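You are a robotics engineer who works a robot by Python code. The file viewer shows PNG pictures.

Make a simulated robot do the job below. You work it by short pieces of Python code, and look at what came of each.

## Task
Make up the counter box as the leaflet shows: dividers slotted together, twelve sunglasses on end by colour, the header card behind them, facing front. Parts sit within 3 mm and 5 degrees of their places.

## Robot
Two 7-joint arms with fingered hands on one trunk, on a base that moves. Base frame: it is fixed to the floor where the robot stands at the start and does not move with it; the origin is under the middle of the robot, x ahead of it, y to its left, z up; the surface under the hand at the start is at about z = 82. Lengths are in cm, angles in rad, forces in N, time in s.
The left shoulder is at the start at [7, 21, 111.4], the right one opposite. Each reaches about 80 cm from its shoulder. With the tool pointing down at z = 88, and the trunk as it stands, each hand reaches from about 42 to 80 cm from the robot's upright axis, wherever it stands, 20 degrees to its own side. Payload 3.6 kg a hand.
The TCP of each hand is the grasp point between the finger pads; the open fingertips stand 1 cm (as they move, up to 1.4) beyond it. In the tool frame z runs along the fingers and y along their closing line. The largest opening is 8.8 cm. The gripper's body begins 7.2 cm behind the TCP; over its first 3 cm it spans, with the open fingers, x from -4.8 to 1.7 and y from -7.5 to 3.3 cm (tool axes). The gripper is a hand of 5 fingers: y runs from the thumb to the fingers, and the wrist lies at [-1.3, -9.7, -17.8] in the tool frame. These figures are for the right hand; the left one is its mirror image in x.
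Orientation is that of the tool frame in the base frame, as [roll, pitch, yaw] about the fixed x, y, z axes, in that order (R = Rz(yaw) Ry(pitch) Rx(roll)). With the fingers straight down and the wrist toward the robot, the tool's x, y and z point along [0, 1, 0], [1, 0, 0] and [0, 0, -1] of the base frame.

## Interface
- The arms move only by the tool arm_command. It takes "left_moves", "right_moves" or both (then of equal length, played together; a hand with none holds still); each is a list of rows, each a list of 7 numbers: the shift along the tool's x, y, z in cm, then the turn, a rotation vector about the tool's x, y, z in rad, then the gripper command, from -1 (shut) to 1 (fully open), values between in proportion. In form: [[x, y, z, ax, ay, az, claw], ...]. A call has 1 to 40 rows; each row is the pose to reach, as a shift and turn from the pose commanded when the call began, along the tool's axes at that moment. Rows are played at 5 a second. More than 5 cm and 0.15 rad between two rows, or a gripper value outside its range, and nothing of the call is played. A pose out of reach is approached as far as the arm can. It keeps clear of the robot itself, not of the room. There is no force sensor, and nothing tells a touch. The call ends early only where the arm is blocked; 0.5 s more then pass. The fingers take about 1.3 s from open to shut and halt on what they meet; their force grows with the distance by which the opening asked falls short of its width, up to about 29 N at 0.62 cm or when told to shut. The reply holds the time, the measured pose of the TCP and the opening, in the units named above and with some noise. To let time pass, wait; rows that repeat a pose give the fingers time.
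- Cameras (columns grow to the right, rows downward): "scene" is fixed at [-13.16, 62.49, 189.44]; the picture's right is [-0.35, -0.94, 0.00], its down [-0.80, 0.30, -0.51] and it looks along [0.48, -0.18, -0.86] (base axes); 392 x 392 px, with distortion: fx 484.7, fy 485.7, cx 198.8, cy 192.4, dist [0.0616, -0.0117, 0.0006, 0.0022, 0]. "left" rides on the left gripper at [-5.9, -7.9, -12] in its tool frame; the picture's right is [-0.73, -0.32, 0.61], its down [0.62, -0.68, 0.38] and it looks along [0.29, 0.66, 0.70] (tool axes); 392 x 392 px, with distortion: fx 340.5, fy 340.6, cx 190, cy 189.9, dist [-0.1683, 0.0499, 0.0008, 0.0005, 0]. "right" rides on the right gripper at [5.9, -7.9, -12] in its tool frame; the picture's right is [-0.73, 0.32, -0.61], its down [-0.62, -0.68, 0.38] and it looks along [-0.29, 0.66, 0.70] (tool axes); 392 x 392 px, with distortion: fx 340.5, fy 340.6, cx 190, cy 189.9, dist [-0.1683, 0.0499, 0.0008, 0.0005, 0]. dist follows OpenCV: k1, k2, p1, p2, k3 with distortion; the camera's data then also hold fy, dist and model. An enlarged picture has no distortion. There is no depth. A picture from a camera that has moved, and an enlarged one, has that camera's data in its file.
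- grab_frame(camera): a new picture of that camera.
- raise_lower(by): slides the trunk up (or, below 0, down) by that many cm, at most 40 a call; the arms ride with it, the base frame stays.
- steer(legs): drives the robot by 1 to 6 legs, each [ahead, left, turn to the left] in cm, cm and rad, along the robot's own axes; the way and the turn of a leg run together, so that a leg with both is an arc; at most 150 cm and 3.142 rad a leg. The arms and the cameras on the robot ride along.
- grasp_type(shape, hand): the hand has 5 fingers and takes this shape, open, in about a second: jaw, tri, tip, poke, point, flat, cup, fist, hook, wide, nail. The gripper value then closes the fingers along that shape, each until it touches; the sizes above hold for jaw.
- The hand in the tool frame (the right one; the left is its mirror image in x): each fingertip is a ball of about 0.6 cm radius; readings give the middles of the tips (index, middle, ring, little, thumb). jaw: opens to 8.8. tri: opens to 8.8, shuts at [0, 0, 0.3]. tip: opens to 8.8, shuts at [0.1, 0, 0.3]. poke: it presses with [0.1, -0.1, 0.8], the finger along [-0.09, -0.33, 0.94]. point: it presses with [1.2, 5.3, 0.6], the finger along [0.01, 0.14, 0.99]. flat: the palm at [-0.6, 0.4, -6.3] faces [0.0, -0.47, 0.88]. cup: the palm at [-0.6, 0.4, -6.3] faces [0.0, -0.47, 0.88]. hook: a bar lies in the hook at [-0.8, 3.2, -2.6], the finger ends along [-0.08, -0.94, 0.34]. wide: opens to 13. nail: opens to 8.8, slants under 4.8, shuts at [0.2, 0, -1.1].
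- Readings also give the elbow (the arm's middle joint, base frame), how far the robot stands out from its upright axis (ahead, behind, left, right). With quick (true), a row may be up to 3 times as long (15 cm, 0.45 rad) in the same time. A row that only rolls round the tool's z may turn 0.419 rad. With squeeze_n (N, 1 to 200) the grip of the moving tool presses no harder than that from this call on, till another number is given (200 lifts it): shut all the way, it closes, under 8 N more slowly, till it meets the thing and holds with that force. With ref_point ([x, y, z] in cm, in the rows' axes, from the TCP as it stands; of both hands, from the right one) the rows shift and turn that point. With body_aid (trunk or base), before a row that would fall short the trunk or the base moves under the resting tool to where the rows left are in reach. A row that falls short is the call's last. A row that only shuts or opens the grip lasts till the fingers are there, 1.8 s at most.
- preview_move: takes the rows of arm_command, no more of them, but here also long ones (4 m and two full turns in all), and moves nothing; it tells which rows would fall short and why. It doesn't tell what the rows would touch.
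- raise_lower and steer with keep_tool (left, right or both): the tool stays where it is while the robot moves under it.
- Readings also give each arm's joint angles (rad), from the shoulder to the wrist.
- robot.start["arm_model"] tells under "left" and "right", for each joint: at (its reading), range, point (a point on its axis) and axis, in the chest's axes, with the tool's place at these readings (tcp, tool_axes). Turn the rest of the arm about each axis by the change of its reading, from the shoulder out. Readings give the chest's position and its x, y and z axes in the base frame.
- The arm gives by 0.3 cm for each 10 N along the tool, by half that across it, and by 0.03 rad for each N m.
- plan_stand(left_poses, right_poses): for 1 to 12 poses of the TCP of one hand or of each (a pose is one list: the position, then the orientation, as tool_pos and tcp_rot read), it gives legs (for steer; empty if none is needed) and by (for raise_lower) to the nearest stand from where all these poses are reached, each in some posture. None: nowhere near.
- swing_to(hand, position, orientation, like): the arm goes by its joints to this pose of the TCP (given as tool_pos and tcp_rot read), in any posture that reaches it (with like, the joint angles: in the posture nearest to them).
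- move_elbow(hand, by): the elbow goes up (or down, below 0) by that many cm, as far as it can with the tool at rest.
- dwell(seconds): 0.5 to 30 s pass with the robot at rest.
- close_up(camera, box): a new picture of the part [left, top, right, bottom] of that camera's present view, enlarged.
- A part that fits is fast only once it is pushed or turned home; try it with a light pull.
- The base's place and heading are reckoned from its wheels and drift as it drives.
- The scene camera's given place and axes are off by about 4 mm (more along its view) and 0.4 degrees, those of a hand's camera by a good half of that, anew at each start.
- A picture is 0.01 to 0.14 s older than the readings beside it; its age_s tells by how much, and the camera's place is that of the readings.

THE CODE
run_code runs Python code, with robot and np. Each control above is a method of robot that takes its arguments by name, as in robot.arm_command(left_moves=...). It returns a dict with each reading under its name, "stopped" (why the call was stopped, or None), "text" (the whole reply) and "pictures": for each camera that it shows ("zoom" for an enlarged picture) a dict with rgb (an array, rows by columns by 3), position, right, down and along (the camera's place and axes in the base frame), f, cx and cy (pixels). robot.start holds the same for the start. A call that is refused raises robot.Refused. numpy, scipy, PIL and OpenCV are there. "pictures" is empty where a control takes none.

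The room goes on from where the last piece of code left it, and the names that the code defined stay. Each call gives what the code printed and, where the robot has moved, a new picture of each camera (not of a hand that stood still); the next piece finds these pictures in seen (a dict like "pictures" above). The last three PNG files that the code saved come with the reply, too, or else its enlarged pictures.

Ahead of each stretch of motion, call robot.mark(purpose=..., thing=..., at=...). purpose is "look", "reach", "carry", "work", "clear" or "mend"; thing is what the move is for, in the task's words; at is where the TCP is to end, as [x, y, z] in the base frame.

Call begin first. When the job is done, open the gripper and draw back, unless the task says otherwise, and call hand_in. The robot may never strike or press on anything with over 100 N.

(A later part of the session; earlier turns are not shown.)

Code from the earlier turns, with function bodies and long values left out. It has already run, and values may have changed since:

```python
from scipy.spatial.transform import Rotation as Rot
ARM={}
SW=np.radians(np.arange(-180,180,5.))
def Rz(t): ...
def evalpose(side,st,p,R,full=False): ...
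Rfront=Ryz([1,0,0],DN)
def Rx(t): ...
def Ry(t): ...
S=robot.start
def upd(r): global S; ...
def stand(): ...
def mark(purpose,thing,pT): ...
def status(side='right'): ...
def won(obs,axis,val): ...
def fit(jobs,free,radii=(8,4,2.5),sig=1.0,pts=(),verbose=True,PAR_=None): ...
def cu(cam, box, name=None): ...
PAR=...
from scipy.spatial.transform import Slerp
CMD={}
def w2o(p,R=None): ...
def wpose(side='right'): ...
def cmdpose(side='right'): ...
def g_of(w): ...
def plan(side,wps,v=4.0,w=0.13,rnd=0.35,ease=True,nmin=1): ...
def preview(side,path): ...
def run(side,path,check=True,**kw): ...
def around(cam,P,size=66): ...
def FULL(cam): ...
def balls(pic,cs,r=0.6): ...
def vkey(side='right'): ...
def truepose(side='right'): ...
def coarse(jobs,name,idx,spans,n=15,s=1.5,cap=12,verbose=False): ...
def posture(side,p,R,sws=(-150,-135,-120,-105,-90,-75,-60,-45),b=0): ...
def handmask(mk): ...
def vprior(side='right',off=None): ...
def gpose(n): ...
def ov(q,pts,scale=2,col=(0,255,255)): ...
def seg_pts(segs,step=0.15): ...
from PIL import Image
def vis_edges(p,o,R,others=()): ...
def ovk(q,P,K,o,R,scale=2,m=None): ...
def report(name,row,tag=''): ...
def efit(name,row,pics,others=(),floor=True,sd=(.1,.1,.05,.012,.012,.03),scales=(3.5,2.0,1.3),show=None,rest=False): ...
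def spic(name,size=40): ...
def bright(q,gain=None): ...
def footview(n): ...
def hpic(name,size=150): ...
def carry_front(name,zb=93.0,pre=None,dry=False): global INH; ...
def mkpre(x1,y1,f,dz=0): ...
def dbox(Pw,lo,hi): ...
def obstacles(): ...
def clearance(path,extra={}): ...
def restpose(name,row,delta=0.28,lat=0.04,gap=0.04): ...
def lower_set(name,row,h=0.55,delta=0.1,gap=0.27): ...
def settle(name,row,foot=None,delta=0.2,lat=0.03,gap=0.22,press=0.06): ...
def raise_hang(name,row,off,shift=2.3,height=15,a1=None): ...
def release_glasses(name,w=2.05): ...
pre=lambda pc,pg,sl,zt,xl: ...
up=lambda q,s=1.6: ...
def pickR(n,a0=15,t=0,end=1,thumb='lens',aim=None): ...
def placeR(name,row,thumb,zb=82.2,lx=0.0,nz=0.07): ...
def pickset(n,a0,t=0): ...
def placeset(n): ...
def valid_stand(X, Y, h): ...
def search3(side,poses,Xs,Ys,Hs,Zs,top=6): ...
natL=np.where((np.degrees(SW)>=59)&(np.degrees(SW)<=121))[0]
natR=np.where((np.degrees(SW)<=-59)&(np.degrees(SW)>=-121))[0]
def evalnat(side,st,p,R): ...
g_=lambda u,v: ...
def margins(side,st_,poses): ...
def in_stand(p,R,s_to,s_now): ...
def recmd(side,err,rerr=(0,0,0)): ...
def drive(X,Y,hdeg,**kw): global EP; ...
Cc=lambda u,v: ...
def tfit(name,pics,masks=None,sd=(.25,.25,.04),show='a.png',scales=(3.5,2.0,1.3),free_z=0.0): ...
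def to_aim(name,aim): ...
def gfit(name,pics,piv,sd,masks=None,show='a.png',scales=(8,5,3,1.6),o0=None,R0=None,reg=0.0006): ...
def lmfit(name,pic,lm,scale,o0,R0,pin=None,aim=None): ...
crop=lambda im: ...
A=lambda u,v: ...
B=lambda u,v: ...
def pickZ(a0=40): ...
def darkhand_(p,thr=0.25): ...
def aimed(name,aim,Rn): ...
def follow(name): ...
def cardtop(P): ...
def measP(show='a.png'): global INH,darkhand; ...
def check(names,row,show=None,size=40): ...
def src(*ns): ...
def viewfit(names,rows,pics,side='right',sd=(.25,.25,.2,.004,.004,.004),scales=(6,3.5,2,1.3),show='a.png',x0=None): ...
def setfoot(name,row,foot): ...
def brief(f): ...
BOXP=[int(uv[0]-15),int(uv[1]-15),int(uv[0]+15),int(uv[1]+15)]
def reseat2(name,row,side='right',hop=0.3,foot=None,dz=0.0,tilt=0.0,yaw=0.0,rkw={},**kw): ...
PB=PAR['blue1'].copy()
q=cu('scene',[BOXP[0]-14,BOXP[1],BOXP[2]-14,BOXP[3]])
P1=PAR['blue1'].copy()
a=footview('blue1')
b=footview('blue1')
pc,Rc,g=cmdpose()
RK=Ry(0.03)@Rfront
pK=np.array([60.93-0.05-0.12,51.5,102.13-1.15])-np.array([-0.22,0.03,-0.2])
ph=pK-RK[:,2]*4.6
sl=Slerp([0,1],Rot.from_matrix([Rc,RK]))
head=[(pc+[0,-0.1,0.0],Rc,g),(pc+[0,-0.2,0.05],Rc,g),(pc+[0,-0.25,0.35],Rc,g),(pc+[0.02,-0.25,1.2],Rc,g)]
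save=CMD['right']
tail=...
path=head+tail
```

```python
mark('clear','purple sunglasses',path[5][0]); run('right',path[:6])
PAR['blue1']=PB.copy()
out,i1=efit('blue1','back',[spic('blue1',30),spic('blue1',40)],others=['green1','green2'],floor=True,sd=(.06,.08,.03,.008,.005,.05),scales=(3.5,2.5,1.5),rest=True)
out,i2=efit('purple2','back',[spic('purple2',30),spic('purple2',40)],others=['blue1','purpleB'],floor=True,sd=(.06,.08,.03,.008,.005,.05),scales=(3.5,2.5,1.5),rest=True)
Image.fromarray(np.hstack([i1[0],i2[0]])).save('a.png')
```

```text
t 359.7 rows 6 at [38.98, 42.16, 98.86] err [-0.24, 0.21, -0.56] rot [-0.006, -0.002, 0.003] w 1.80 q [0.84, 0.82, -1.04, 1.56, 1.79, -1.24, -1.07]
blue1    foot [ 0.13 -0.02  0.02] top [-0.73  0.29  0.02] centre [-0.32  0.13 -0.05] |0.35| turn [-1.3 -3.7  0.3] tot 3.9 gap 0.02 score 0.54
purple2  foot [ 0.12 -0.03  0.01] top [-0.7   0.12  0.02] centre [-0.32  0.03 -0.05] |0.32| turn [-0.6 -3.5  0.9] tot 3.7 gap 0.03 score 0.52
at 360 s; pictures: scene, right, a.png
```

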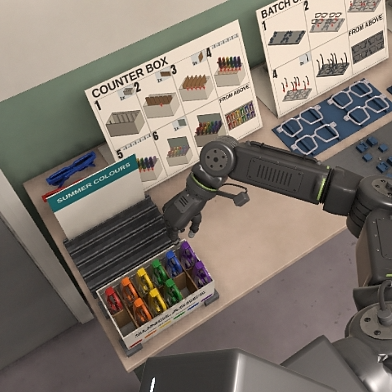

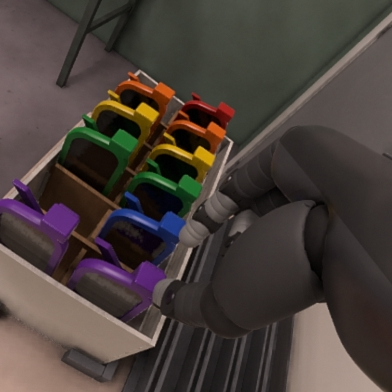

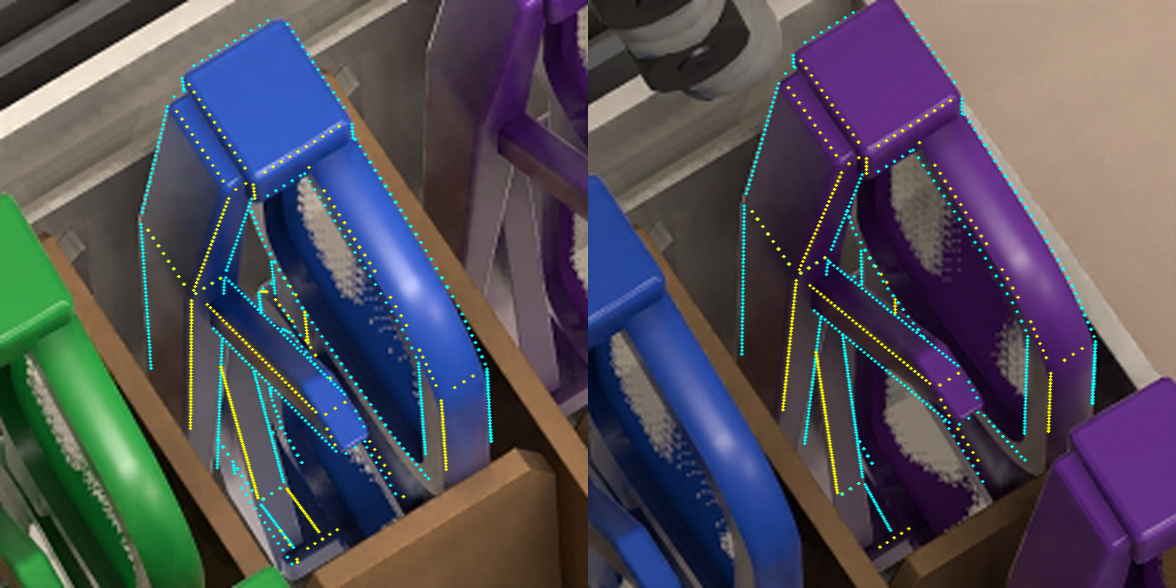

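```python
mark('reach','header card',pK); run('right',path[6:])
upd(robot.grasp_type(shape='tri',hand='right')); CMD['right']=(CMD['right'][0],CMD['right'][1],1.0); status(); print(S['right_fingertips'])
```

```text
t 363.0 rows 13 at [60.92, 51.79, 105.26] err [-0.2, 0.32, -0.52] rot [-0.005, -0.002, 0.002] w 1.76 q [1.2, 0.24, -1.18, 1.08, 0.68, -1.2, 0.8]
t 363.9 right T [ 60.75  52.3  105.44] y [1.0, 0.002, -0.028] z [-0.028, -0.005, -1.0] w 8.0 q [ 1.2   0.24 -1.18  1.08  0.68 -1.2   0.8 ] E [ 28.  33. 123.] stand [ -7.61  59.32  -0.01 132.41]
[[0.76, 4.87, 0.17], [-0.85, 4.74, 0.41], [-2.13, -0.58, -4.6], [-3.03, -0.65, -5.15], [0.02, -4.95, 0.05]]
at 364 s; pictures: scene, right
```

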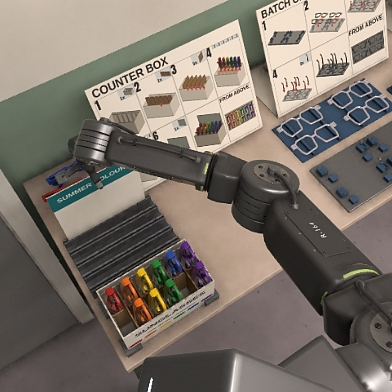

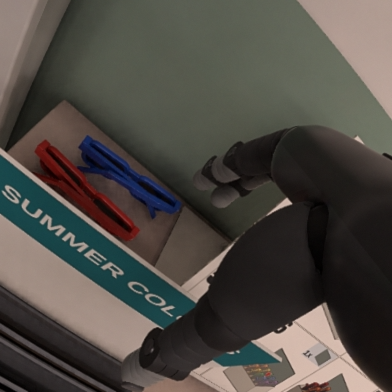

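```python
V=vkey(); PAR[V]=vprior(off=np.array([-0.22,0.03,-0.2])); vp=PAR[V].copy()
qs=[cu('right',b) for b in ([0,120,130,250],[80,220,210,350],[190,280,302,392])]
qb=around('right',gpose('blueB')[0]+[-1,0,-2],130); qr=around('right',gpose('redB')[0]+[-1,0,-2],130)
KEEP=dict(qb=qb,qr=qr,qs=qs,V=V)
ims=[ov(bright(q),[seg_pts(cardtop(PAR),0.15)],1.4) for q in qs]
ims2=[]
for n,q in (('blueB',qb),('redB',qr)):
    o,R=gpose(n); P,T_,K=vis_edges(q,o,R); ims2.append(ovk(bright(q),P,K,o,R,2))
Image.fromarray(np.hstack(ims)).save('a.png'); Image.fromarray(np.hstack(ims2)).save('b.png')
```

```text
at 367 s; pictures: a.png, b.png
```

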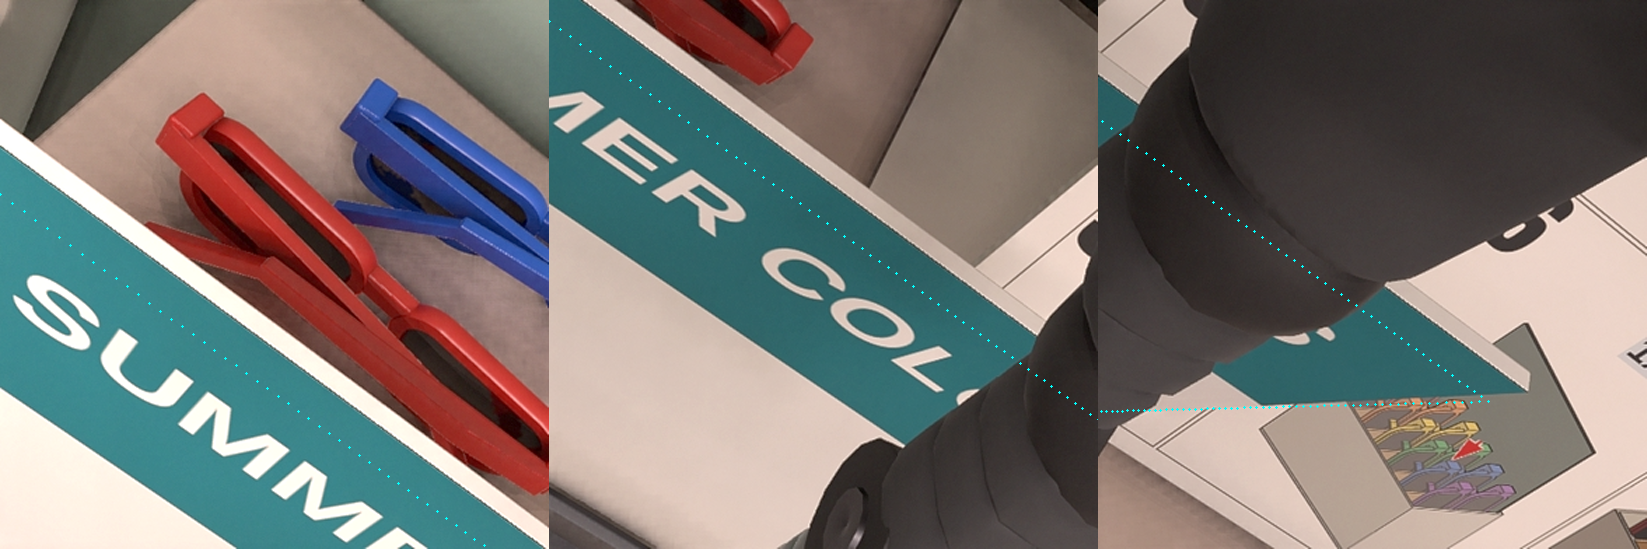

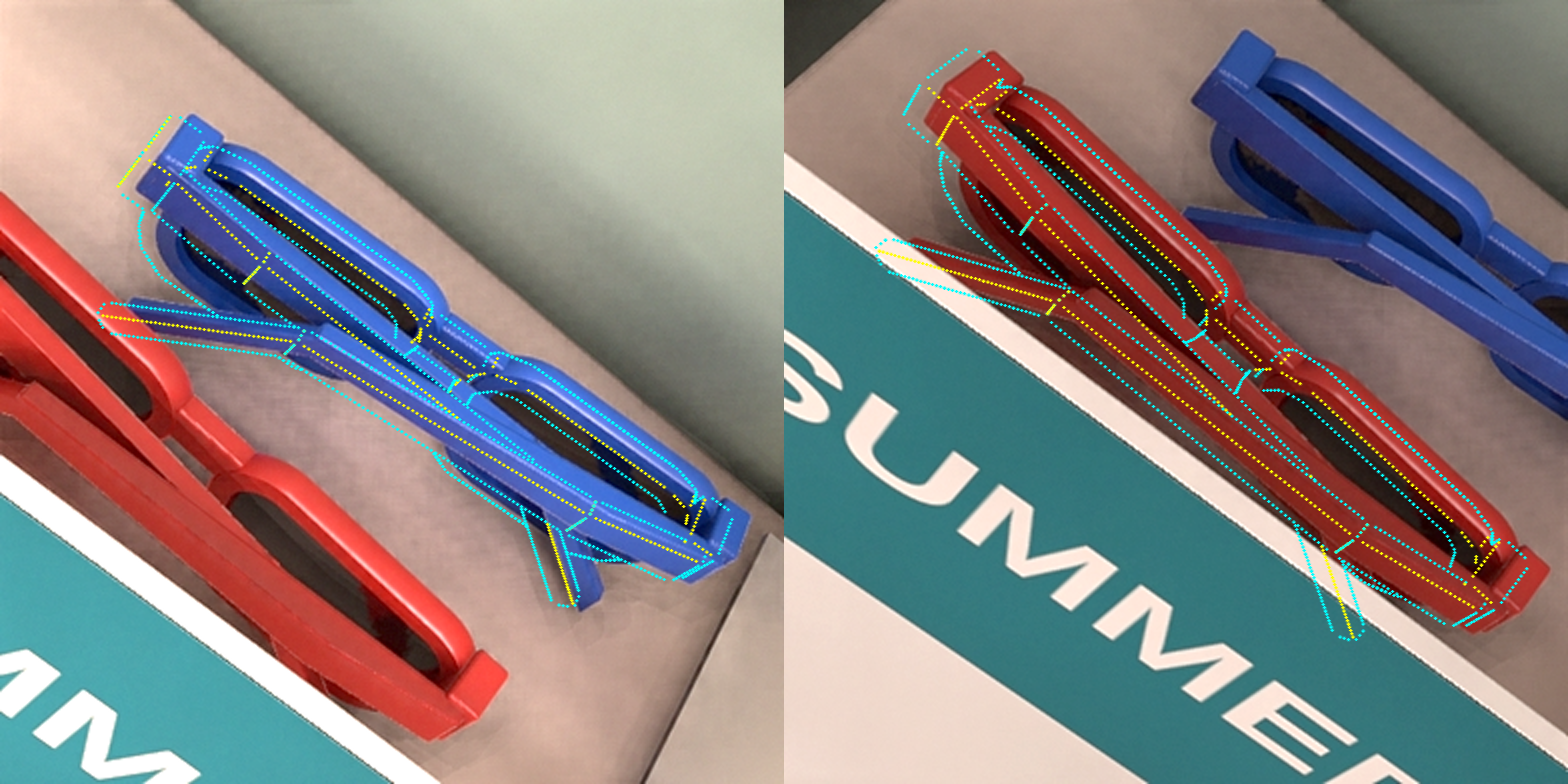

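```python
def cardm(P):
    y0,y1=51.5-10.515,51.5+10.515; X=60.93-0.13
    return np.array([[[X,y0,102.13],[X,y1,102.13]],[[X+.26,y0,102.12],[X+.26,y1,102.12]],[[X,y0,102.13],[X-0.45,y0,92]]])
PAR[V]=vprior(off=np.array([-0.2,0.25,-0.45])); vp=PAR[V].copy()
jb=[(q,cardm,handmask(None)) for q in qs]
coarse(jb,V,(0,1,2),(.4,.4,.4),n=21,s=2); fit(jb,{V:(vp,[.2,.2,.2,.003,.003,.003])},radii=(7,4),sig=3)
print('true-cmd',truepose()[0]-cmdpose()[0],'true',truepose()[0])
pt,Rt=truepose(); tips=np.array(S['right_fingertips'])[[0,1,4]]@Rt.T+pt
sq=around('scene',tips[2],40); sq2=around('scene',[60.8,62,100],40)
ims=[ov(bright(q),[seg_pts(cardm(PAR),0.15)],1.4) for q in qs]
Image.fromarray(np.hstack(ims)).save('a.png')
Image.fromarray(np.hstack([ov(bright(q),[seg_pts(cardtop(PAR),0.15),seg_pts(balls(q,tips),0.1)],2) for q in (sq,sq2)])).save('b.png')
```

```text
vr177 [-0.2367, -0.033, -0.1163, 0.0033, 0.0014, -0.0001] +- [0.079, 0.149, 0.131, 0.002, 0.003, 0.001]
  n/med res [(112, 0.07), (66, 0.07), (91, 0.36)]
true-cmd [-0.44  0.33 -0.66] true [ 60.68  51.8  105.12]
at 370 s; pictures: a.png, b.png
```

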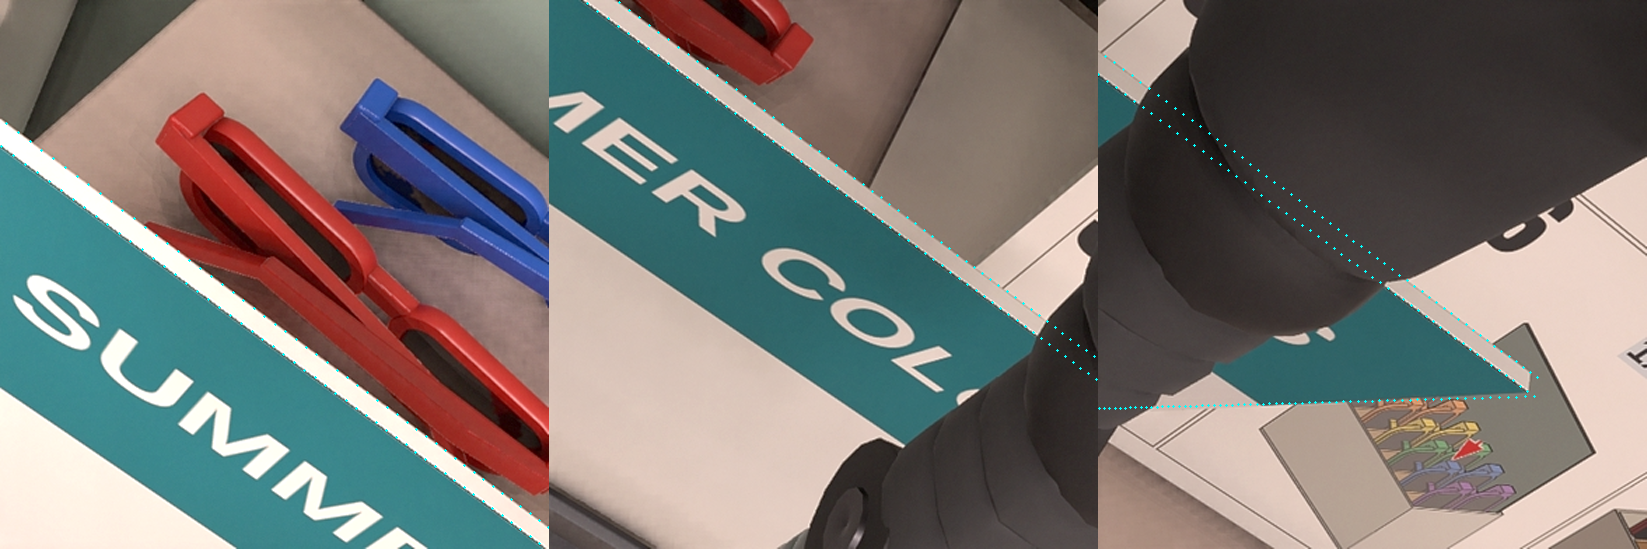

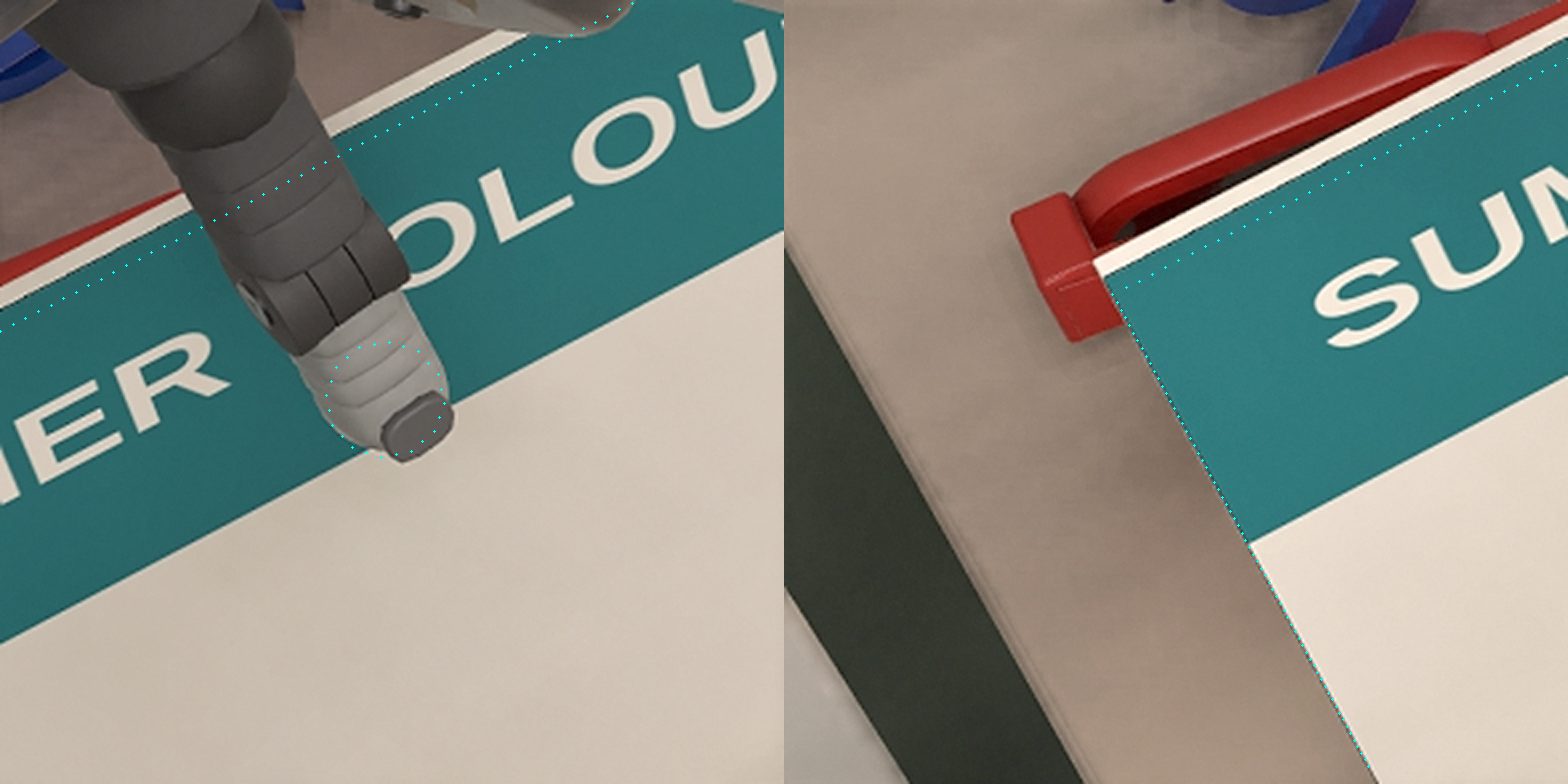

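```python
def cardtop(P):
    y0,y1=51.5-10.515,51.5+10.515; X=61.05
    return np.array([[[X,y0,102.13],[X,y1,102.13]],[[X,y0,102.13],[X-0.53,y0,92]],[[X,y1,102.13],[X-0.53,y1,92]]])
PAR[V][0]+=0.25
off=truepose()[0]-cmdpose()[0]; print(off)
RK=Ry(0.042)@Rx(0.004)@Rfront; pK=np.array([61.02,51.6,101.0])-off
pc,Rc,g=cmdpose(); mark('reach','header card',pK+off)
fs=[0.1,0.3,0.55,0.8,0.95,1.0]; gs=[0.6,0.2,-0.2,-0.5,g_of(1.5),g_of(1.5)]
run('right',[(pc+(pK-pc)*f,Slerp([0,1],Rot.from_matrix([Rc,RK]))(min(1,f*1.3)).as_matrix(),g_) for f,g_ in zip(fs,gs)])
V=vkey(); PAR[V]=vprior(off=off); pt,Rt=truepose(); tips=np.array(S['right_fingertips'])[[0,1,4]]@Rt.T+pt; print(tips.round(2))
q=around('right',pt,140); sq=around('scene',tips[2],40)
Image.fromarray(np.hstack([ov(bright(p),[seg_pts(cardtop(PAR),0.15),seg_pts(balls(p,tips),0.1)],2) for p in (q,sq)])).save('a.png')
```

```text
[-0.19  0.33 -0.66]
t 372.5 rows 6 at [61.3, 51.43, 101.25] err [0.09, 0.17, -0.41] rot [-0.003, -0.004, -0.003] w 1.47 q [1.15, 0.21, -1.18, 0.98, 0.65, -1.11, 0.79]
[[ 62.37  52.3  100.68]
 [ 62.31  50.85 100.55]
 [ 59.66  51.6  100.8 ]]
at 373 s; pictures: scene, right, a.png
```

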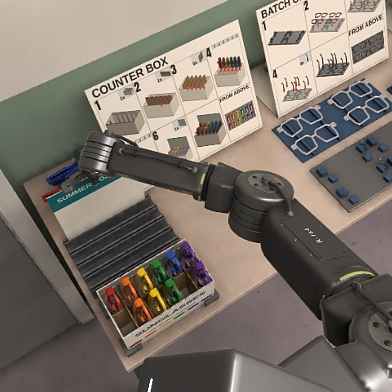

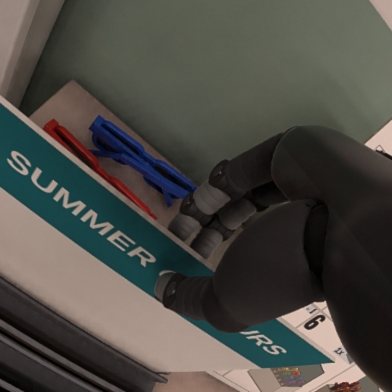

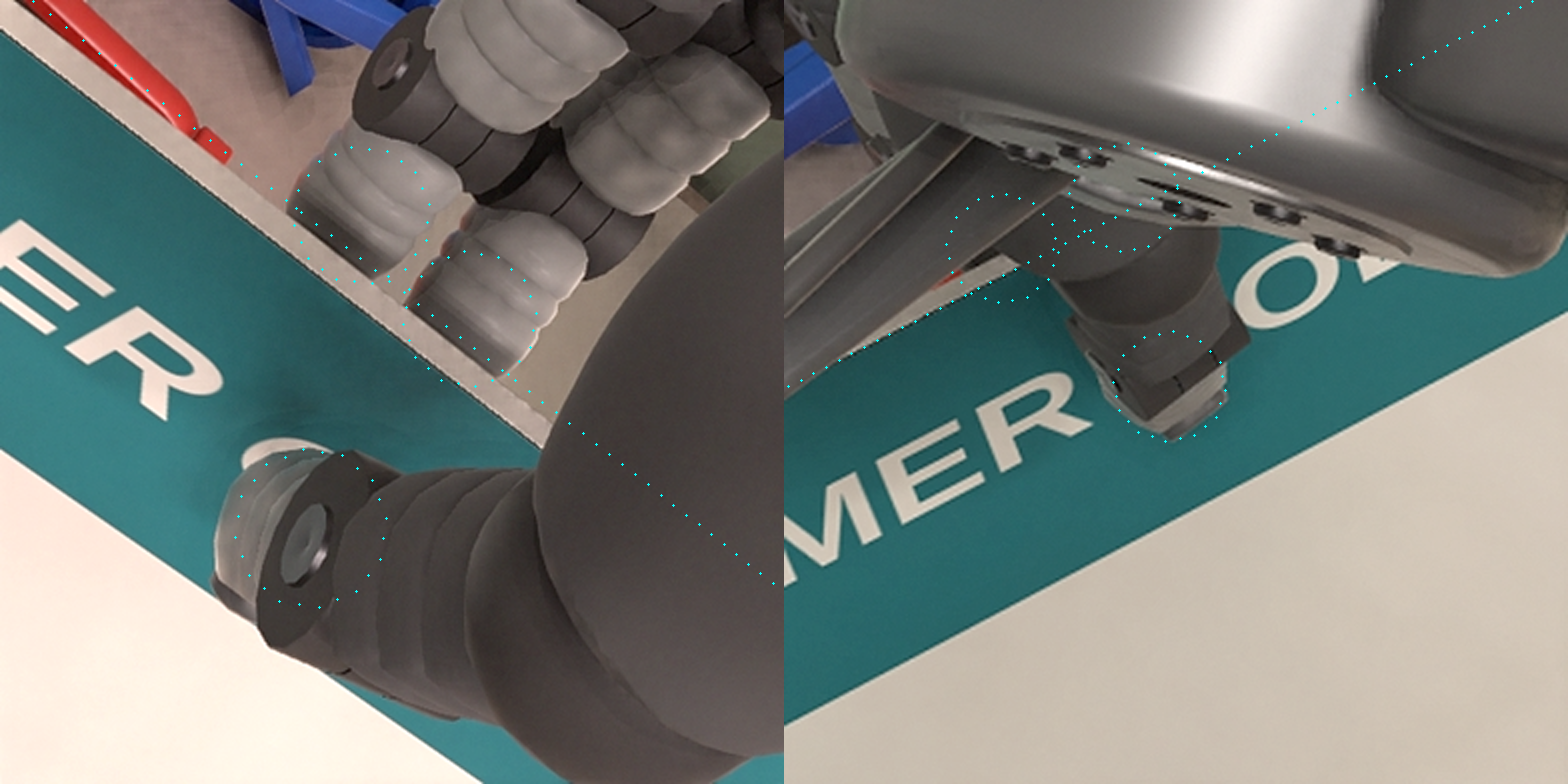

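```python
pc,Rc,g=cmdpose()
run('right',[(pc+[-0.35,0.1,-0.15],Rc,g),(pc+[-0.35,0.1,-0.15],Rc,-1)],squeeze_n=12)
print(S['right_fingertips']); q=around('right',wpose()[0],160); Image.fromarray(up(bright(q),2)).save('a.png')
```

```text
t 373.9 rows 2 at [60.9, 51.54, 101.01] err [0.04, 0.18, -0.5] rot [-0.003, -0.004, -0.003] w 0.00 q [1.14, 0.22, -1.19, 1.01, 0.65, -1.12, 0.8]
[[0.74, 0.46, 0.34], [-0.77, 0.47, 0.27], [-2.07, -0.62, -4.94], [-3.02, -0.7, -5.36], [0.01, -0.67, 0.31]]
at 374 s; pictures: scene, right, a.png
```

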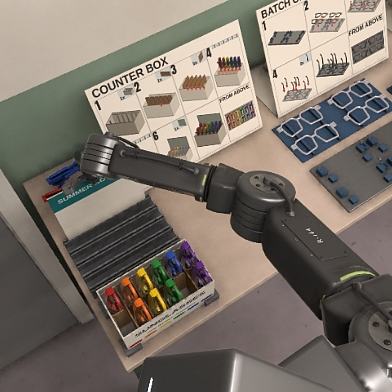

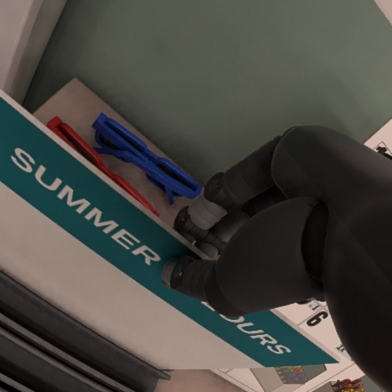

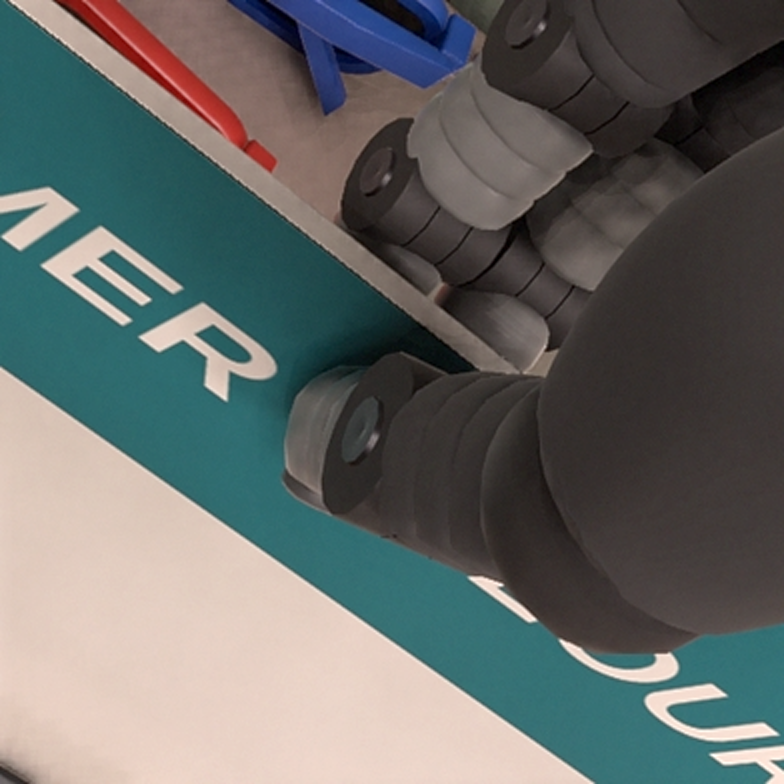

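```python
pc,Rc,g=cmdpose(); st=stand(); pH=np.array([st[0]+48,st[1]-35,120.5])
posture('right',pH,Rfront)
path=plan('right',[(pc+[0.12,0,3.6],None,None),(pc+[-0.5,-1.5,9.0],Ry(0.015)@Rfront,None),([52,37,118],Rfront,None),(pH,Rfront,None)],v=[1.5,2.6,3.2,3.2],w=0.1)
print(len(path),np.array([p for p,_,_ in path]).round(1).tolist()); print(preview('right',path))
```

```text
sw -150 [ 2.91  0.58  2.99  2.08  1.86 -0.24  0.71] [  8.  21. 156.] -0.43
  sw -135 [ 2.93  0.8   3.12  2.08  1.63 -0.47  0.82] [  6.  16. 153.] -0.55
  sw -120 [ 2.91  1.02 -3.01  2.08  1.5  -0.7   0.82] [  5.  12. 148.] -0.45
  sw -105 [ 2.78  1.24 -2.75  2.08  1.41 -0.92  0.79] [  5.   9. 142.] -0.18
  sw -90 [ 2.15  1.4  -2.    2.08  1.31 -1.15  0.73] [  6.   8. 136.] 0.26
  sw -75 [ 0.99  1.35 -0.71  2.08  1.21 -1.37  0.65] [  7.   8. 129.] 0.04
  sw -60 [ 0.66  1.15 -0.26  2.08  1.09 -1.58  0.56] [  9.  10. 124.] -0.17
  sw -45 [ 0.59  0.93 -0.06  2.08  0.96 -1.78  0.44] [ 11.  13. 119.] -0.36
17 [[60.9, 51.4, 102.0], [60.9, 51.4, 103.4], [60.9, 51.3, 105.0], [60.7, 50.8, 107.2], [60.4, 50.0, 109.6], [59.4, 48.4, 111.4], [57.8, 46.0, 112.8], [56.3, 43.6, 114.2], [54.7, 41.2, 115.6], [53.2, 38.8, 116.9], [51.5, 36.5, 118.0], [49.4, 34.2, 118.6], [47.3, 31.9, 119.0], [45.2, 29.6, 119.5], [43.1, 27.3, 119.9], [41.1, 25.1, 120.3], [40.4, 24.3, 120.5]]
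every row is in reach
at 374 s; pictures: scene
```

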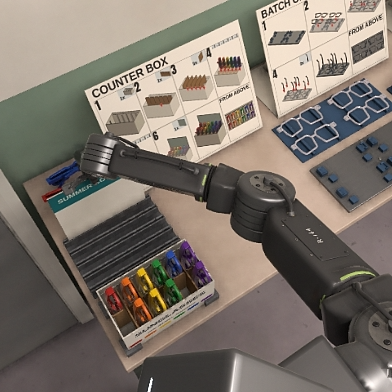

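```python
def valid_stand(X,Y,h): return np.hypot(X-29,Y-61)>33 and X<5
def pickset(n,a0,t=0,a1=15):
    p_,R_=pickR(n,a0,t,thumb='temple'); p2,R2=pickR(n,a1,0,thumb='temple')
    return [(p_,R_),(p_-R_[:,2]*6,R_),(p2+[-3,3,14],R2)]
import time; t0=time.time()
for n,a0 in (('redB',-10),('blueB',-25)):
    for t in (0,-12,12):
        print(n,a0,t,search3('left',pickset(n,a0,t),(-8,-4,0,4),range(16,60,6),(-30,-15,0,15),(126,132,138),top=4))
print(time.time()-t0)
for n in ('redB','blueB'): print(n,'place',search3('left',placeset(n),(-16,-12,-8,-4,0),range(20,64,6),(-30,-15,0,15,30),(126,132,138),top=8))
```

```text
redB -10 0 [(0.63, 4, 28, -30, 138), (0.59, 4, 22, -15, 132), (0.57, 4, 16, -15, 126), (0.56, 0, 28, -30, 132)]
redB -10 -12 [(0.68, 0, 22, -30, 132), (0.63, 4, 28, -30, 138), (0.6, 4, 22, -30, 138), (0.59, 4, 22, -15, 132)]
redB -10 12 [(0.52, 4, 22, -15, 126), (0.52, 4, 34, -30, 138), (0.5, 4, 22, -30, 132), (0.49, 0, 34, -30, 132)]
blueB -25 0 [(0.44, 4, 28, -30, 132), (0.43, 0, 28, -30, 126), (0.42, 4, 28, -15, 126), (0.42, 4, 22, -30, 126)]
blueB -25 -12 [(0.53, 4, 22, -30, 132), (0.47, 0, 22, -30, 126), (0.47, 4, 22, -15, 126), (0.47, 4, 16, -30, 126)]
blueB -25 12 [(0.33, 4, 28, -30, 126), (0.29, 4, 34, -30, 126), (0.25, 4, 22, -30, 126), (0.21, 4, 34, -30, 132)]
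0.8630902767181396
redB place [(0.68, -8, 62, 0, 138), (0.68, -16, 62, -15, 138), (0.68, -12, 62, 0, 138), (0.68, -4, 56, 15, 138), (0.66, -12, 62, 0, 132), (0.65, -12, 56, 0, 138), (0.65, -16, 56, -15, 138), (0.64, -4, 50, 15, 138)]
blueB place [(0.72, -16, 62, -30, 138), (0.71, -12, 62, -15, 138), (0.7, -12, 56, -15, 138), (0.7, -16, 56, -15, 138), (0.69, -8, 62, -15, 138), (0.69, -16, 50, -15, 138), (0.69, -8, 50, 0, 138), (0.69, -12, 50, 0, 138)]
at 374 s; pictures: none, as the robot has not moved
```

```python
import itertools
def sc(st,poses): 
    m=9
    for p,R in poses:
        m=min(m,evalnat('left',st,p,R))
        if m<-0.5: break
    return m
res=[]
for X,Y,h,Z in itertools.product((-8,-4,-1,2,5,8),range(22,64,4),(-45,-35,-25,-15,-5,5,15),(122,127,132,137)):
    if np.hypot(X-29,Y-61)<33: continue
    st=(X,Y,np.radians(h),Z)
    pk=min(max(sc(st,pickset(n,a0,t)) for t in (0,-12)) for n,a0 in (('blueB',-25),('redB',-10)))
    if pk<0.05: continue
    pl={lx:min(sc(st,[placeR(n,'front','temple',zb,lx=lx) for zb in (82.2,94)]) for n in ('redB','blueB')) for lx in (-0.35,-0.17,0,0.17,0.35)}
    lx=max(pl,key=pl.get); res.append((round(min(pk,pl[lx]),2),round(pk,2),round(pl[0],2),lx,X,Y,h,Z))
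res.sort(reverse=True)
for r in res[:20]: print(r)
```

```text
(np.float64(0.21), np.float64(0.28), np.float64(0.07), 0.35, 2, 42, -5, 122)
(np.float64(0.2), np.float64(0.24), np.float64(0.08), 0.35, 5, 38, 5, 122)
(np.float64(0.15), np.float64(0.28), np.float64(-0.06), 0.35, -4, 58, -35, 122)
(np.float64(0.15), np.float64(0.27), np.float64(0.04), 0.17, -1, 46, -15, 122)
(np.float64(0.15), np.float64(0.15), np.float64(0.09), 0.17, 8, 30, 15, 122)
(np.float64(0.14), np.float64(0.39), np.float64(-0.06), 0.35, 8, 34, 5, 127)
(np.float64(0.12), np.float64(0.31), np.float64(0.06), 0.17, 5, 34, 5, 122)
(np.float64(0.12), np.float64(0.13), np.float64(-0.08), 0.35, -4, 54, -35, 127)
(np.float64(0.12), np.float64(0.12), np.float64(0.09), 0.17, 8, 34, 15, 122)
(np.float64(0.11), np.float64(0.19), np.float64(0.03), 0.17, -4, 50, -25, 122)
(np.float64(0.09), np.float64(0.41), np.float64(-0.07), 0.35, 5, 38, -5, 127)
(np.float64(0.09), np.float64(0.23), np.float64(-0.14), 0.35, -4, 62, -45, 127)
(np.float64(0.09), np.float64(0.22), np.float64(-0.13), 0.35, -4, 62, -45, 122)
(np.float64(0.08), np.float64(0.39), np.float64(-0.05), 0.35, 8, 34, 5, 122)
(np.float64(0.08), np.float64(0.29), np.float64(-0.06), 0.35, -4, 54, -35, 122)
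(np.float64(0.07), np.float64(0.37), np.float64(0.05), 0.35, 2, 38, -5, 122)
(np.float64(0.07), np.float64(0.37), np.float64(-0.06), 0.35, -1, 46, -25, 127)
(np.float64(0.07), np.float64(0.29), np.float64(-0.15), 0.35, -4, 58, -45, 127)
(np.float64(0.07), np.float64(0.07), np.float64(0.1), 0, 8, 26, 15, 122)
(np.float64(0.06), np.float64(0.39), np.float64(-0.06), 0.35, 2, 42, -15, 127)
at 374 s; pictures: none, as the robot has not moved
```

```python
def scr(st,poses): return min(evalnat('right',st,p,R) for p,R in poses)
cardp=[(np.array([41.3,51.5,z]),Rfront) for z in (101,112)]
res=[]; t0=time.time()
for X,Y,h,Z in itertools.product((-6,-3,0,3),range(34,60,3),range(-35,16,5),(110,114,118,122)):
    if np.hypot(X-29,Y-61)<33: continue
    st=(X,Y,np.radians(h),Z)
    pl={lx:min(sc(st,[placeR(n,'front','temple',zb,lx=lx) for zb in (82.2,94)]) for n in ('redB','blueB')) for lx in (0,0.17,0.3)}
    lx=max(pl,key=pl.get)
    if pl[lx]<0.12: continue
    pk=min(max(sc(st,pickset(n,a0,t,a1=15)) for t in (0,-12)) for n,a0 in (('blueB',-25),('redB',-10)))
    if pk<0.05: continue
    res.append(tuple(float(v) for v in (round(min(pk,pl[lx]),2),round(pk,2),round(pl[0],2),round(pl[0.17],2),lx,X,Y,h,Z,round(scr(st,cardp),2))))
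res.sort(reverse=True); print(time.time()-t0)
for r in res[:25]: print(r)
print(ARM['left']['rng'].round(2).tolist(),np.degrees(SW[natL]).round(0))
```

```text
17.951406955718994
(0.19, 0.22, 0.08, 0.19, 0.17, 0.0, 43.0, -10.0, 122.0, 0.05)
(0.18, 0.34, 0.1, 0.18, 0.17, 3.0, 40.0, 0.0, 118.0, -0.1)
(0.17, 0.29, 0.09, 0.17, 0.17, 3.0, 40.0, 0.0, 114.0, -0.15)
(0.17, 0.29, -0.01, 0.1, 0.3, -3.0, 52.0, -25.0, 122.0, 0.24)
(0.17, 0.24, 0.08, 0.17, 0.17, 3.0, 37.0, 0.0, 122.0, -0.07)
(0.16, 0.16, 0.15, 0.17, 0.17, 3.0, 37.0, 5.0, 118.0, -0.14)
(0.16, 0.16, 0.1, 0.21, 0.3, 3.0, 40.0, 0.0, 122.0, -0.06)
(0.15, 0.37, 0.03, 0.14, 0.3, 3.0, 40.0, -5.0, 122.0, -0.04)
(0.15, 0.26, 0.13, 0.15, 0.17, 0.0, 40.0, -5.0, 118.0, -0.03)
(0.15, 0.23, 0.14, 0.15, 0.17, 3.0, 37.0, 5.0, 114.0, -0.18)
(0.14, 0.33, 0.08, 0.14, 0.17, 0.0, 43.0, -10.0, 118.0, 0.01)
(0.14, 0.27, 0.05, 0.14, 0.17, -3.0, 49.0, -20.0, 118.0, 0.15)
(0.14, 0.14, 0.15, 0.07, 0.0, 3.0, 37.0, 5.0, 110.0, -0.23)
(0.13, 0.27, -0.01, 0.1, 0.3, -3.0, 52.0, -25.0, 118.0, 0.2)
[[-1.15, 2.97], [-0.4, 2.57], [-2.57, 2.57], [0.03, 2.51], [-2.86, 2.86], [-1.41, 1.41], [-3.0, 3.0]] [ 60.  65.  70.  75.  80.  85.  90.  95. 100. 105. 110. 115. 120.]
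at 374 s; pictures: none, as the robot has not moved
```

```python
def showq(side,st_,p,R,tag=''):
    r=evalpose(side,(st_[0],st_[1],np.radians(st_[2]),st_[3]),p,R,True)
    if r==-1: print('   ',tag,'out'); return
    Q,E,m=r; nt=natR if side=='right' else natL; wide=np.where((np.abs(np.degrees(SW))>=25)&(np.abs(np.degrees(SW))<=135)&((SW>0)==(side=='left')))[0]
    i=wide[m[0,wide].argmax()]; ok=np.degrees(SW[wide[m[0,wide]>0.03]])
    print('   %-10s'%tag,'sw',int(np.degrees(SW[i]).round()),'ok',(int(ok.min()),int(ok.max())) if len(ok) else None,'m %.2f'%m[0,i],Q[0,i].round(2).tolist(),E[i].round(0).tolist())
for st_,lx in (((-3,52,-25,122),0.17),((0,43,-10,122),0.17),((-3,49,-20,120),0.17),((-5,52,-22,120),0.17),((-12,52,0,132),0.09)):
    print(st_)
    for n,a0 in (('redB',-10),('blueB',-22)):
        ps=pickset(n,a0,-4)
        showq('left',st_,*ps[0],n+' pick'); showq('left',st_,*ps[2],n+' hang')
        for zb in (82.2,94): showq('left',st_,*placeR(n,'front','temple',zb,lx=lx),'place %d'%zb)
    for p,R in cardp: showq('right',st_,p,R,'card')
```

```text
(-3, 52, -25, 122)
   redB pick  sw 100 ok (45, 135) m 0.81 [1.26, 0.66, -1.71, 1.04, 0.87, -0.61, 1.24] [41.0, 73.0, 114.0]
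   redB hang  sw 120 ok (85, 135) m 0.34 [1.85, 0.62, -2.22, 1.35, 1.16, -1.06, 1.18] [42.0, 72.0, 128.0]
   place 82   sw 75 ok (70, 95) m 0.14 [-0.25, 1.2, 0.09, 2.37, 1.58, -1.24, -0.41] [24.0, 94.0, 111.0]
   place 94   sw 80 ok (75, 85) m 0.10 [-0.17, 1.46, 0.36, 2.41, 1.97, -1.27, -0.28] [27.0, 95.0, 119.0]
    blueB pick out
   blueB hang sw 125 ok (25, 135) m 0.35 [1.66, 0.27, -2.21, 0.6, 1.44, -1.07, 0.94] [42.0, 61.0, 123.0]
   place 82   sw 75 ok (59, 125) m 0.26 [0.89, 0.99, -1.11, 2.25, 1.36, -1.12, 0.04] [36.0, 83.0, 111.0]
   place 94   sw 80 ok (70, 125) m 0.23 [1.37, 1.03, -1.22, 2.29, 1.7, -1.18, 0.15] [39.0, 83.0, 119.0]
   card       sw -115 ok (-135, -95) m 0.26 [1.84, -0.14, -1.88, 1.76, 1.09, -1.15, 1.66] [24.0, 24.0, 129.0]
   card       sw -125 ok (-135, -105) m 0.30 [2.14, -0.11, -1.8, 1.73, 1.44, -1.11, 1.51] [20.0, 25.0, 138.0]
(0, 43, -10, 122)
   redB pick  sw 95 ok (40, 135) m 0.84 [1.24, 0.51, -1.66, 1.01, 0.95, -0.57, 1.0] [39.0, 70.0, 113.0]
   redB hang  sw 120 ok (75, 135) m 0.39 [1.83, 0.49, -2.18, 1.36, 1.16, -0.98, 1.1] [40.0, 70.0, 128.0]
   place 82   sw 85 ok (75, 100) m 0.23 [0.22, 1.36, -0.44, 2.29, 1.76, -1.18, -0.66] [20.0, 91.0, 115.0]
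   place 94   sw 90 ok (80, 90) m 0.19 [2.28, 1.49, -2.17, 2.33, 2.14, -1.22, -0.6] [20.0, 91.0, 124.0]
    blueB pick out
   blueB hang sw 120 ok (25, 135) m 0.38 [1.65, 0.15, -2.11, 0.67, 1.36, -1.04, 0.89] [41.0, 59.0, 123.0]
   place 82   sw 75 ok (65, 125) m 0.24 [0.93, 0.95, -1.17, 2.27, 1.47, -1.16, -0.16] [31.0, 82.0, 111.0]
   place 94   sw 85 ok (70, 130) m 0.20 [1.52, 0.99, -1.39, 2.31, 1.86, -1.13, -0.06] [33.0, 83.0, 122.0]
   card       sw -125 ok (-135, -115) m 0.20 [1.98, -0.19, -1.96, 1.83, 1.2, -1.21, 1.99] [32.0, 25.0, 133.0]
   card       sw -135 ok (-135, -119) m 0.26 [2.29, -0.13, -1.87, 1.8, 1.54, -1.16, 1.79] [27.0, 24.0, 141.0]
(-3, 49, -20, 120)
   redB pick  sw 100 ok (50, 135) m 0.81 [1.31, 0.61, -1.73, 1.02, 0.97, -0.6, 1.13] [40.0, 72.0, 113.0]
   redB hang  sw 120 ok (85, 135) m 0.36 [1.87, 0.56, -2.2, 1.31, 1.21, -1.04, 1.09] [40.0, 71.0, 126.0]
   place 82   sw 80 ok (70, 95) m 0.18 [-0.06, 1.32, -0.06, 2.34, 1.71, -1.21, -0.48] [23.0, 93.0, 112.0]
   place 94   sw 85 ok (80, 85) m 0.16 [1.78, 1.55, -1.57, 2.34, 2.1, -1.25, -0.4] [24.0, 94.0, 121.0]
    blueB pick out
   blueB hang sw 125 ok (25, 135) m 0.35 [1.66, 0.18, -2.19, 0.5, 1.5, -1.06, 0.82] [40.0, 59.0, 121.0]
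   place 82   sw 80 ok (65, 125) m 0.27 [1.1, 1.0, -1.27, 2.25, 1.49, -1.08, -0.01] [35.0, 83.0, 112.0]
   place 94   sw 85 ok (70, 125) m 0.26 [1.58, 1.02, -1.38, 2.25, 1.85, -1.14, 0.05] [36.0, 83.0, 121.0]
   card       sw -120 ok (-135, -105) m 0.25 [1.94, -0.15, -1.9, 1.76, 1.18, -1.16, 1.73] [25.0, 24.0, 130.0]
   card       sw -130 ok (-135, -110) m 0.29 [2.24, -0.11, -1.82, 1.71, 1.53, -1.11, 1.54] [21.0, 24.0, 138.0]
(-5, 52, -22, 120)
   redB pick  sw 100 ok (35, 135) m 0.81 [1.31, 0.52, -1.73, 0.85, 1.07, -0.58, 1.04] [39.0, 71.0, 112.0]
   redB hang  sw 120 ok (80, 135) m 0.37 [1.82, 0.5, -2.18, 1.17, 1.25, -1.04, 1.04] [39.0, 70.0, 125.0]
   place 82   sw 80 ok (70, 100) m 0.23 [0.24, 1.31, -0.36, 2.29, 1.69, -1.18, -0.41] [25.0, 94.0, 112.0]
   place 94   sw 90 ok (75, 90) m 0.22 [2.34, 1.45, -2.17, 2.29, 2.11, -1.16, -0.38] [26.0, 95.0, 123.0]
    blueB pick out
    blueB hang out
   place 82   sw 85 ok (59, 125) m 0.36 [1.27, 0.96, -1.44, 2.16, 1.53, -0.99, -0.0] [36.0, 83.0, 114.0]
   place 94   sw 95 ok (70, 130) m 0.35 [1.85, 0.96, -1.7, 2.16, 1.93, -0.99, 0.0] [36.0, 83.0, 125.0]
   card       sw -120 ok (-135, -100) m 0.29 [1.93, -0.11, -1.92, 1.72, 1.18, -1.09, 1.64] [22.0, 25.0, 130.0]
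   card       sw -130 ok (-135, -105) m 0.32 [2.22, -0.08, -1.86, 1.67, 1.54, -1.06, 1.45] [18.0, 26.0, 138.0]
(-12, 52, 0, 132)
    redB pick out
    redB hang out
   place 82   sw 100 ok (55, 135) m 0.62 [1.35, 0.66, -1.84, 1.58, 1.91, -0.79, -0.86] [20.0, 89.0, 126.0]
   place 94   sw 105 ok (70, 135) m 0.54 [1.7, 0.71, -1.94, 1.74, 2.1, -0.87, -0.77] [20.0, 91.0, 134.0]
    blueB pick out
    blueB hang out
   place 82   sw 100 ok (40, 135) m 0.66 [1.38, 0.26, -1.89, 1.4, 1.88, -0.71, -0.62] [24.0, 78.0, 125.0]
   place 94   sw 105 ok (59, 135) m 0.62 [1.65, 0.31, -1.88, 1.56, 2.02, -0.8, -0.51] [25.0, 80.0, 134.0]
   card       sw -120 ok (-135, -85) m 0.38 [1.72, 0.21, -2.19, 1.71, 0.89, -1.02, 1.85] [25.0, 27.0, 135.0]
   card       sw -125 ok (-135, -100) m 0.38 [2.0, 0.25, -2.15, 1.8, 1.17, -1.03, 1.73] [23.0, 26.0, 143.0]
at 374 s; pictures: none, as the robot has not moved
```

```python
def mbest(side,st,p,R):
    r=evalpose(side,st,p,R,True)
    if r==-1: return -1
    Q,E,m=r; d=np.degrees(SW); wide=(np.abs(d)>=55)&(np.abs(d)<=125)&((SW>0)==(side=='left'))
    return min(m[0,wide].max(),Q[0,0,3]-0.25)
for n,a0 in (('redB',-10),('blueB',-22)):
    res=[]
    for X,Y,h,Z in itertools.product((-9,-7,-5,-3,-1,1,3),range(38,64,3),range(-40,6,5),(118,122,126)):
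        if np.hypot(X-29,Y-61)<33: continue
        st=(X,Y,np.radians(h),Z)
        pk=min(mbest('left',st,*p) for p in pickset(n,a0,-4,a1=10))
        if pk<0.15: continue
        pl=min(mbest('left',st,*placeR(n,'front','temple',zb,lx=0.12)) for zb in (82.2,94))
        if pl<0.12: continue
        cd=min(mbest('right',st,*p) for p in cardp)
        res.append(tuple(float(v) for v in (round(min(pk,pl),2),round(pk,2),round(pl,2),round(cd,2),X,Y,h,Z)))
    res.sort(reverse=True); print(n)
    for r in res[:14]: print('  ',r)
```

```text
redB
   (0.32, 0.47, 0.32, -0.09, 1.0, 41.0, 5.0, 118.0)
   (0.31, 0.4, 0.31, -0.02, -1.0, 44.0, 0.0, 118.0)
   (0.3, 0.3, 0.3, 0.0, -1.0, 47.0, 0.0, 118.0)
   (0.29, 0.38, 0.29, 0.03, -3.0, 44.0, -5.0, 118.0)
   (0.29, 0.29, 0.31, 0.06, -3.0, 47.0, -5.0, 118.0)
   (0.28, 0.31, 0.28, 0.23, -7.0, 53.0, -20.0, 118.0)
   (0.28, 0.28, 0.32, -0.05, 1.0, 41.0, 5.0, 122.0)
   (0.27, 0.51, 0.27, -0.1, 3.0, 38.0, 5.0, 122.0)
   (0.27, 0.34, 0.27, -0.07, 1.0, 38.0, 5.0, 122.0)
   (0.27, 0.27, 0.31, 0.11, -5.0, 47.0, -10.0, 118.0)
   (0.26, 0.46, 0.26, 0.1, -3.0, 44.0, -10.0, 122.0)
   (0.26, 0.45, 0.26, -0.07, 1.0, 41.0, 0.0, 118.0)
   (0.26, 0.42, 0.26, 0.15, -5.0, 50.0, -15.0, 118.0)
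   (0.26, 0.39, 0.26, -0.06, 3.0, 38.0, 5.0, 126.0)
blueB
   (0.24, 0.24, 0.27, 0.27, -5.0, 62.0, -40.0, 118.0)
   (0.2, 0.31, 0.2, 0.21, -5.0, 56.0, -35.0, 118.0)
   (0.2, 0.29, 0.2, 0.2, -5.0, 59.0, -40.0, 118.0)
   (0.2, 0.23, 0.2, 0.08, -7.0, 56.0, -40.0, 118.0)
   (0.19, 0.21, 0.19, 0.08, -1.0, 47.0, -15.0, 118.0)
   (0.18, 0.21, 0.18, 0.01, -7.0, 50.0, -35.0, 118.0)
   (0.17, 0.34, 0.17, 0.18, -3.0, 50.0, -25.0, 118.0)
   (0.17, 0.31, 0.17, 0.13, -5.0, 50.0, -30.0, 118.0)
   (0.17, 0.2, 0.17, 0.05, -5.0, 44.0, -25.0, 118.0)
   (0.16, 0.34, 0.16, -0.0, -7.0, 53.0, -40.0, 118.0)
   (0.16, 0.28, 0.16, 0.11, -3.0, 44.0, -20.0, 118.0)
   (0.16, 0.19, 0.16, -0.11, 3.0, 38.0, 0.0, 118.0)
   (0.16, 0.16, 0.22, 0.21, -5.0, 53.0, -30.0, 118.0)
   (0.16, 0.16, 0.19, 0.13, -3.0, 47.0, -20.0, 118.0)
at 374 s; pictures: none, as the robot has not moved
```

```python
st=stand(); st_=(st[0],st[1],np.degrees(st[2]),st[3])
for rx,ry,z in ((60,-12,120.5),(62,-9,120.5),(58,-16,120.5),(64,-12,120.5),(56,-20,120)):
    p=np.array([st[0]+rx,st[1]+ry,z]); showq('right',st_,p,Rfront,str((rx,ry,z)))
    for s_ in ((-7,53,-20),(-5,58,-37)): print('       ',(Rz(np.radians(s_[2]))@[rx,ry,0]+[s_[0],s_[1],z-14.4-18.8]).round(1))
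q=FULL('scene'); print([won((q,uv),2,82.5).round(0) for uv in ((311,172),(345,210),(272,128),(300,160))])
```

```text
(60, -12, 120.5) sw -120 ok (-135, -90) m 0.43 [2.11, 0.51, -2.14, 1.65, 1.4, -0.96, 1.21] [24.0, 25.0, 145.0]
        [45.3 21.2 87.3]
        [35.7 12.3 87.3]
   (62, -9, 120.5) sw -120 ok (-135, -85) m 0.44 [2.05, 0.41, -2.09, 1.52, 1.43, -0.98, 1.18] [25.0, 28.0, 145.0]
        [48.2 23.3 87.3]
        [39.1 13.5 87.3]
   (58, -16, 120.5) sw -115 ok (-135, -85) m 0.42 [2.12, 0.67, -2.11, 1.77, 1.35, -1.0, 1.18] [22.0, 21.0, 144.0]
        [42.  18.1 87.3]
        [31.7 10.3 87.3]
   (64, -12, 120.5) sw -120 ok (-135, -80) m 0.45 [2.04, 0.44, -2.12, 1.44, 1.48, -0.93, 1.07] [25.0, 27.0, 144.0]
        [49.  19.8 87.3]
        [38.9  9.9 87.3]
   (56, -20, 120) sw -110 ok (-130, -85) m 0.39 [2.11, 0.82, -2.1, 1.87, 1.29, -1.02, 1.14] [19.0, 17.0, 143.0]
        [38.8 15.1 86.8]
        [27.7  8.3 86.8]
[array([44.,  0., 82.]), array([30.,  1., 82.]), array([61., -0., 82.]), array([48.,  0., 82.])]
at 374 s; pictures: none, as the robot has not moved
```

```python
pc,Rc,g=cmdpose(); st=stand(); pH=np.array([st[0]+62,st[1]-9,121.3])
path=plan('right',[(pc+[0.14,0,3.6],None,None),(pc+[-1.5,-0.3,10.0],Ry(0.015)@Rfront,None),(pH,Rfront,None)],v=[1.4,2.6,3.0],w=0.1)
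mark('carry','header card',pH); run('right',path)
```

```text
t 376.7 rows 11 at [54.28, 50.65, 120.9] err [-0.11, 0.33, -0.4] rot [-0.005, -0.003, -0.002] w 0.00 q [1.73, 0.49, -1.59, 1.55, 1.13, -1.32, 1.11]
at 377 s; pictures: scene, right
```

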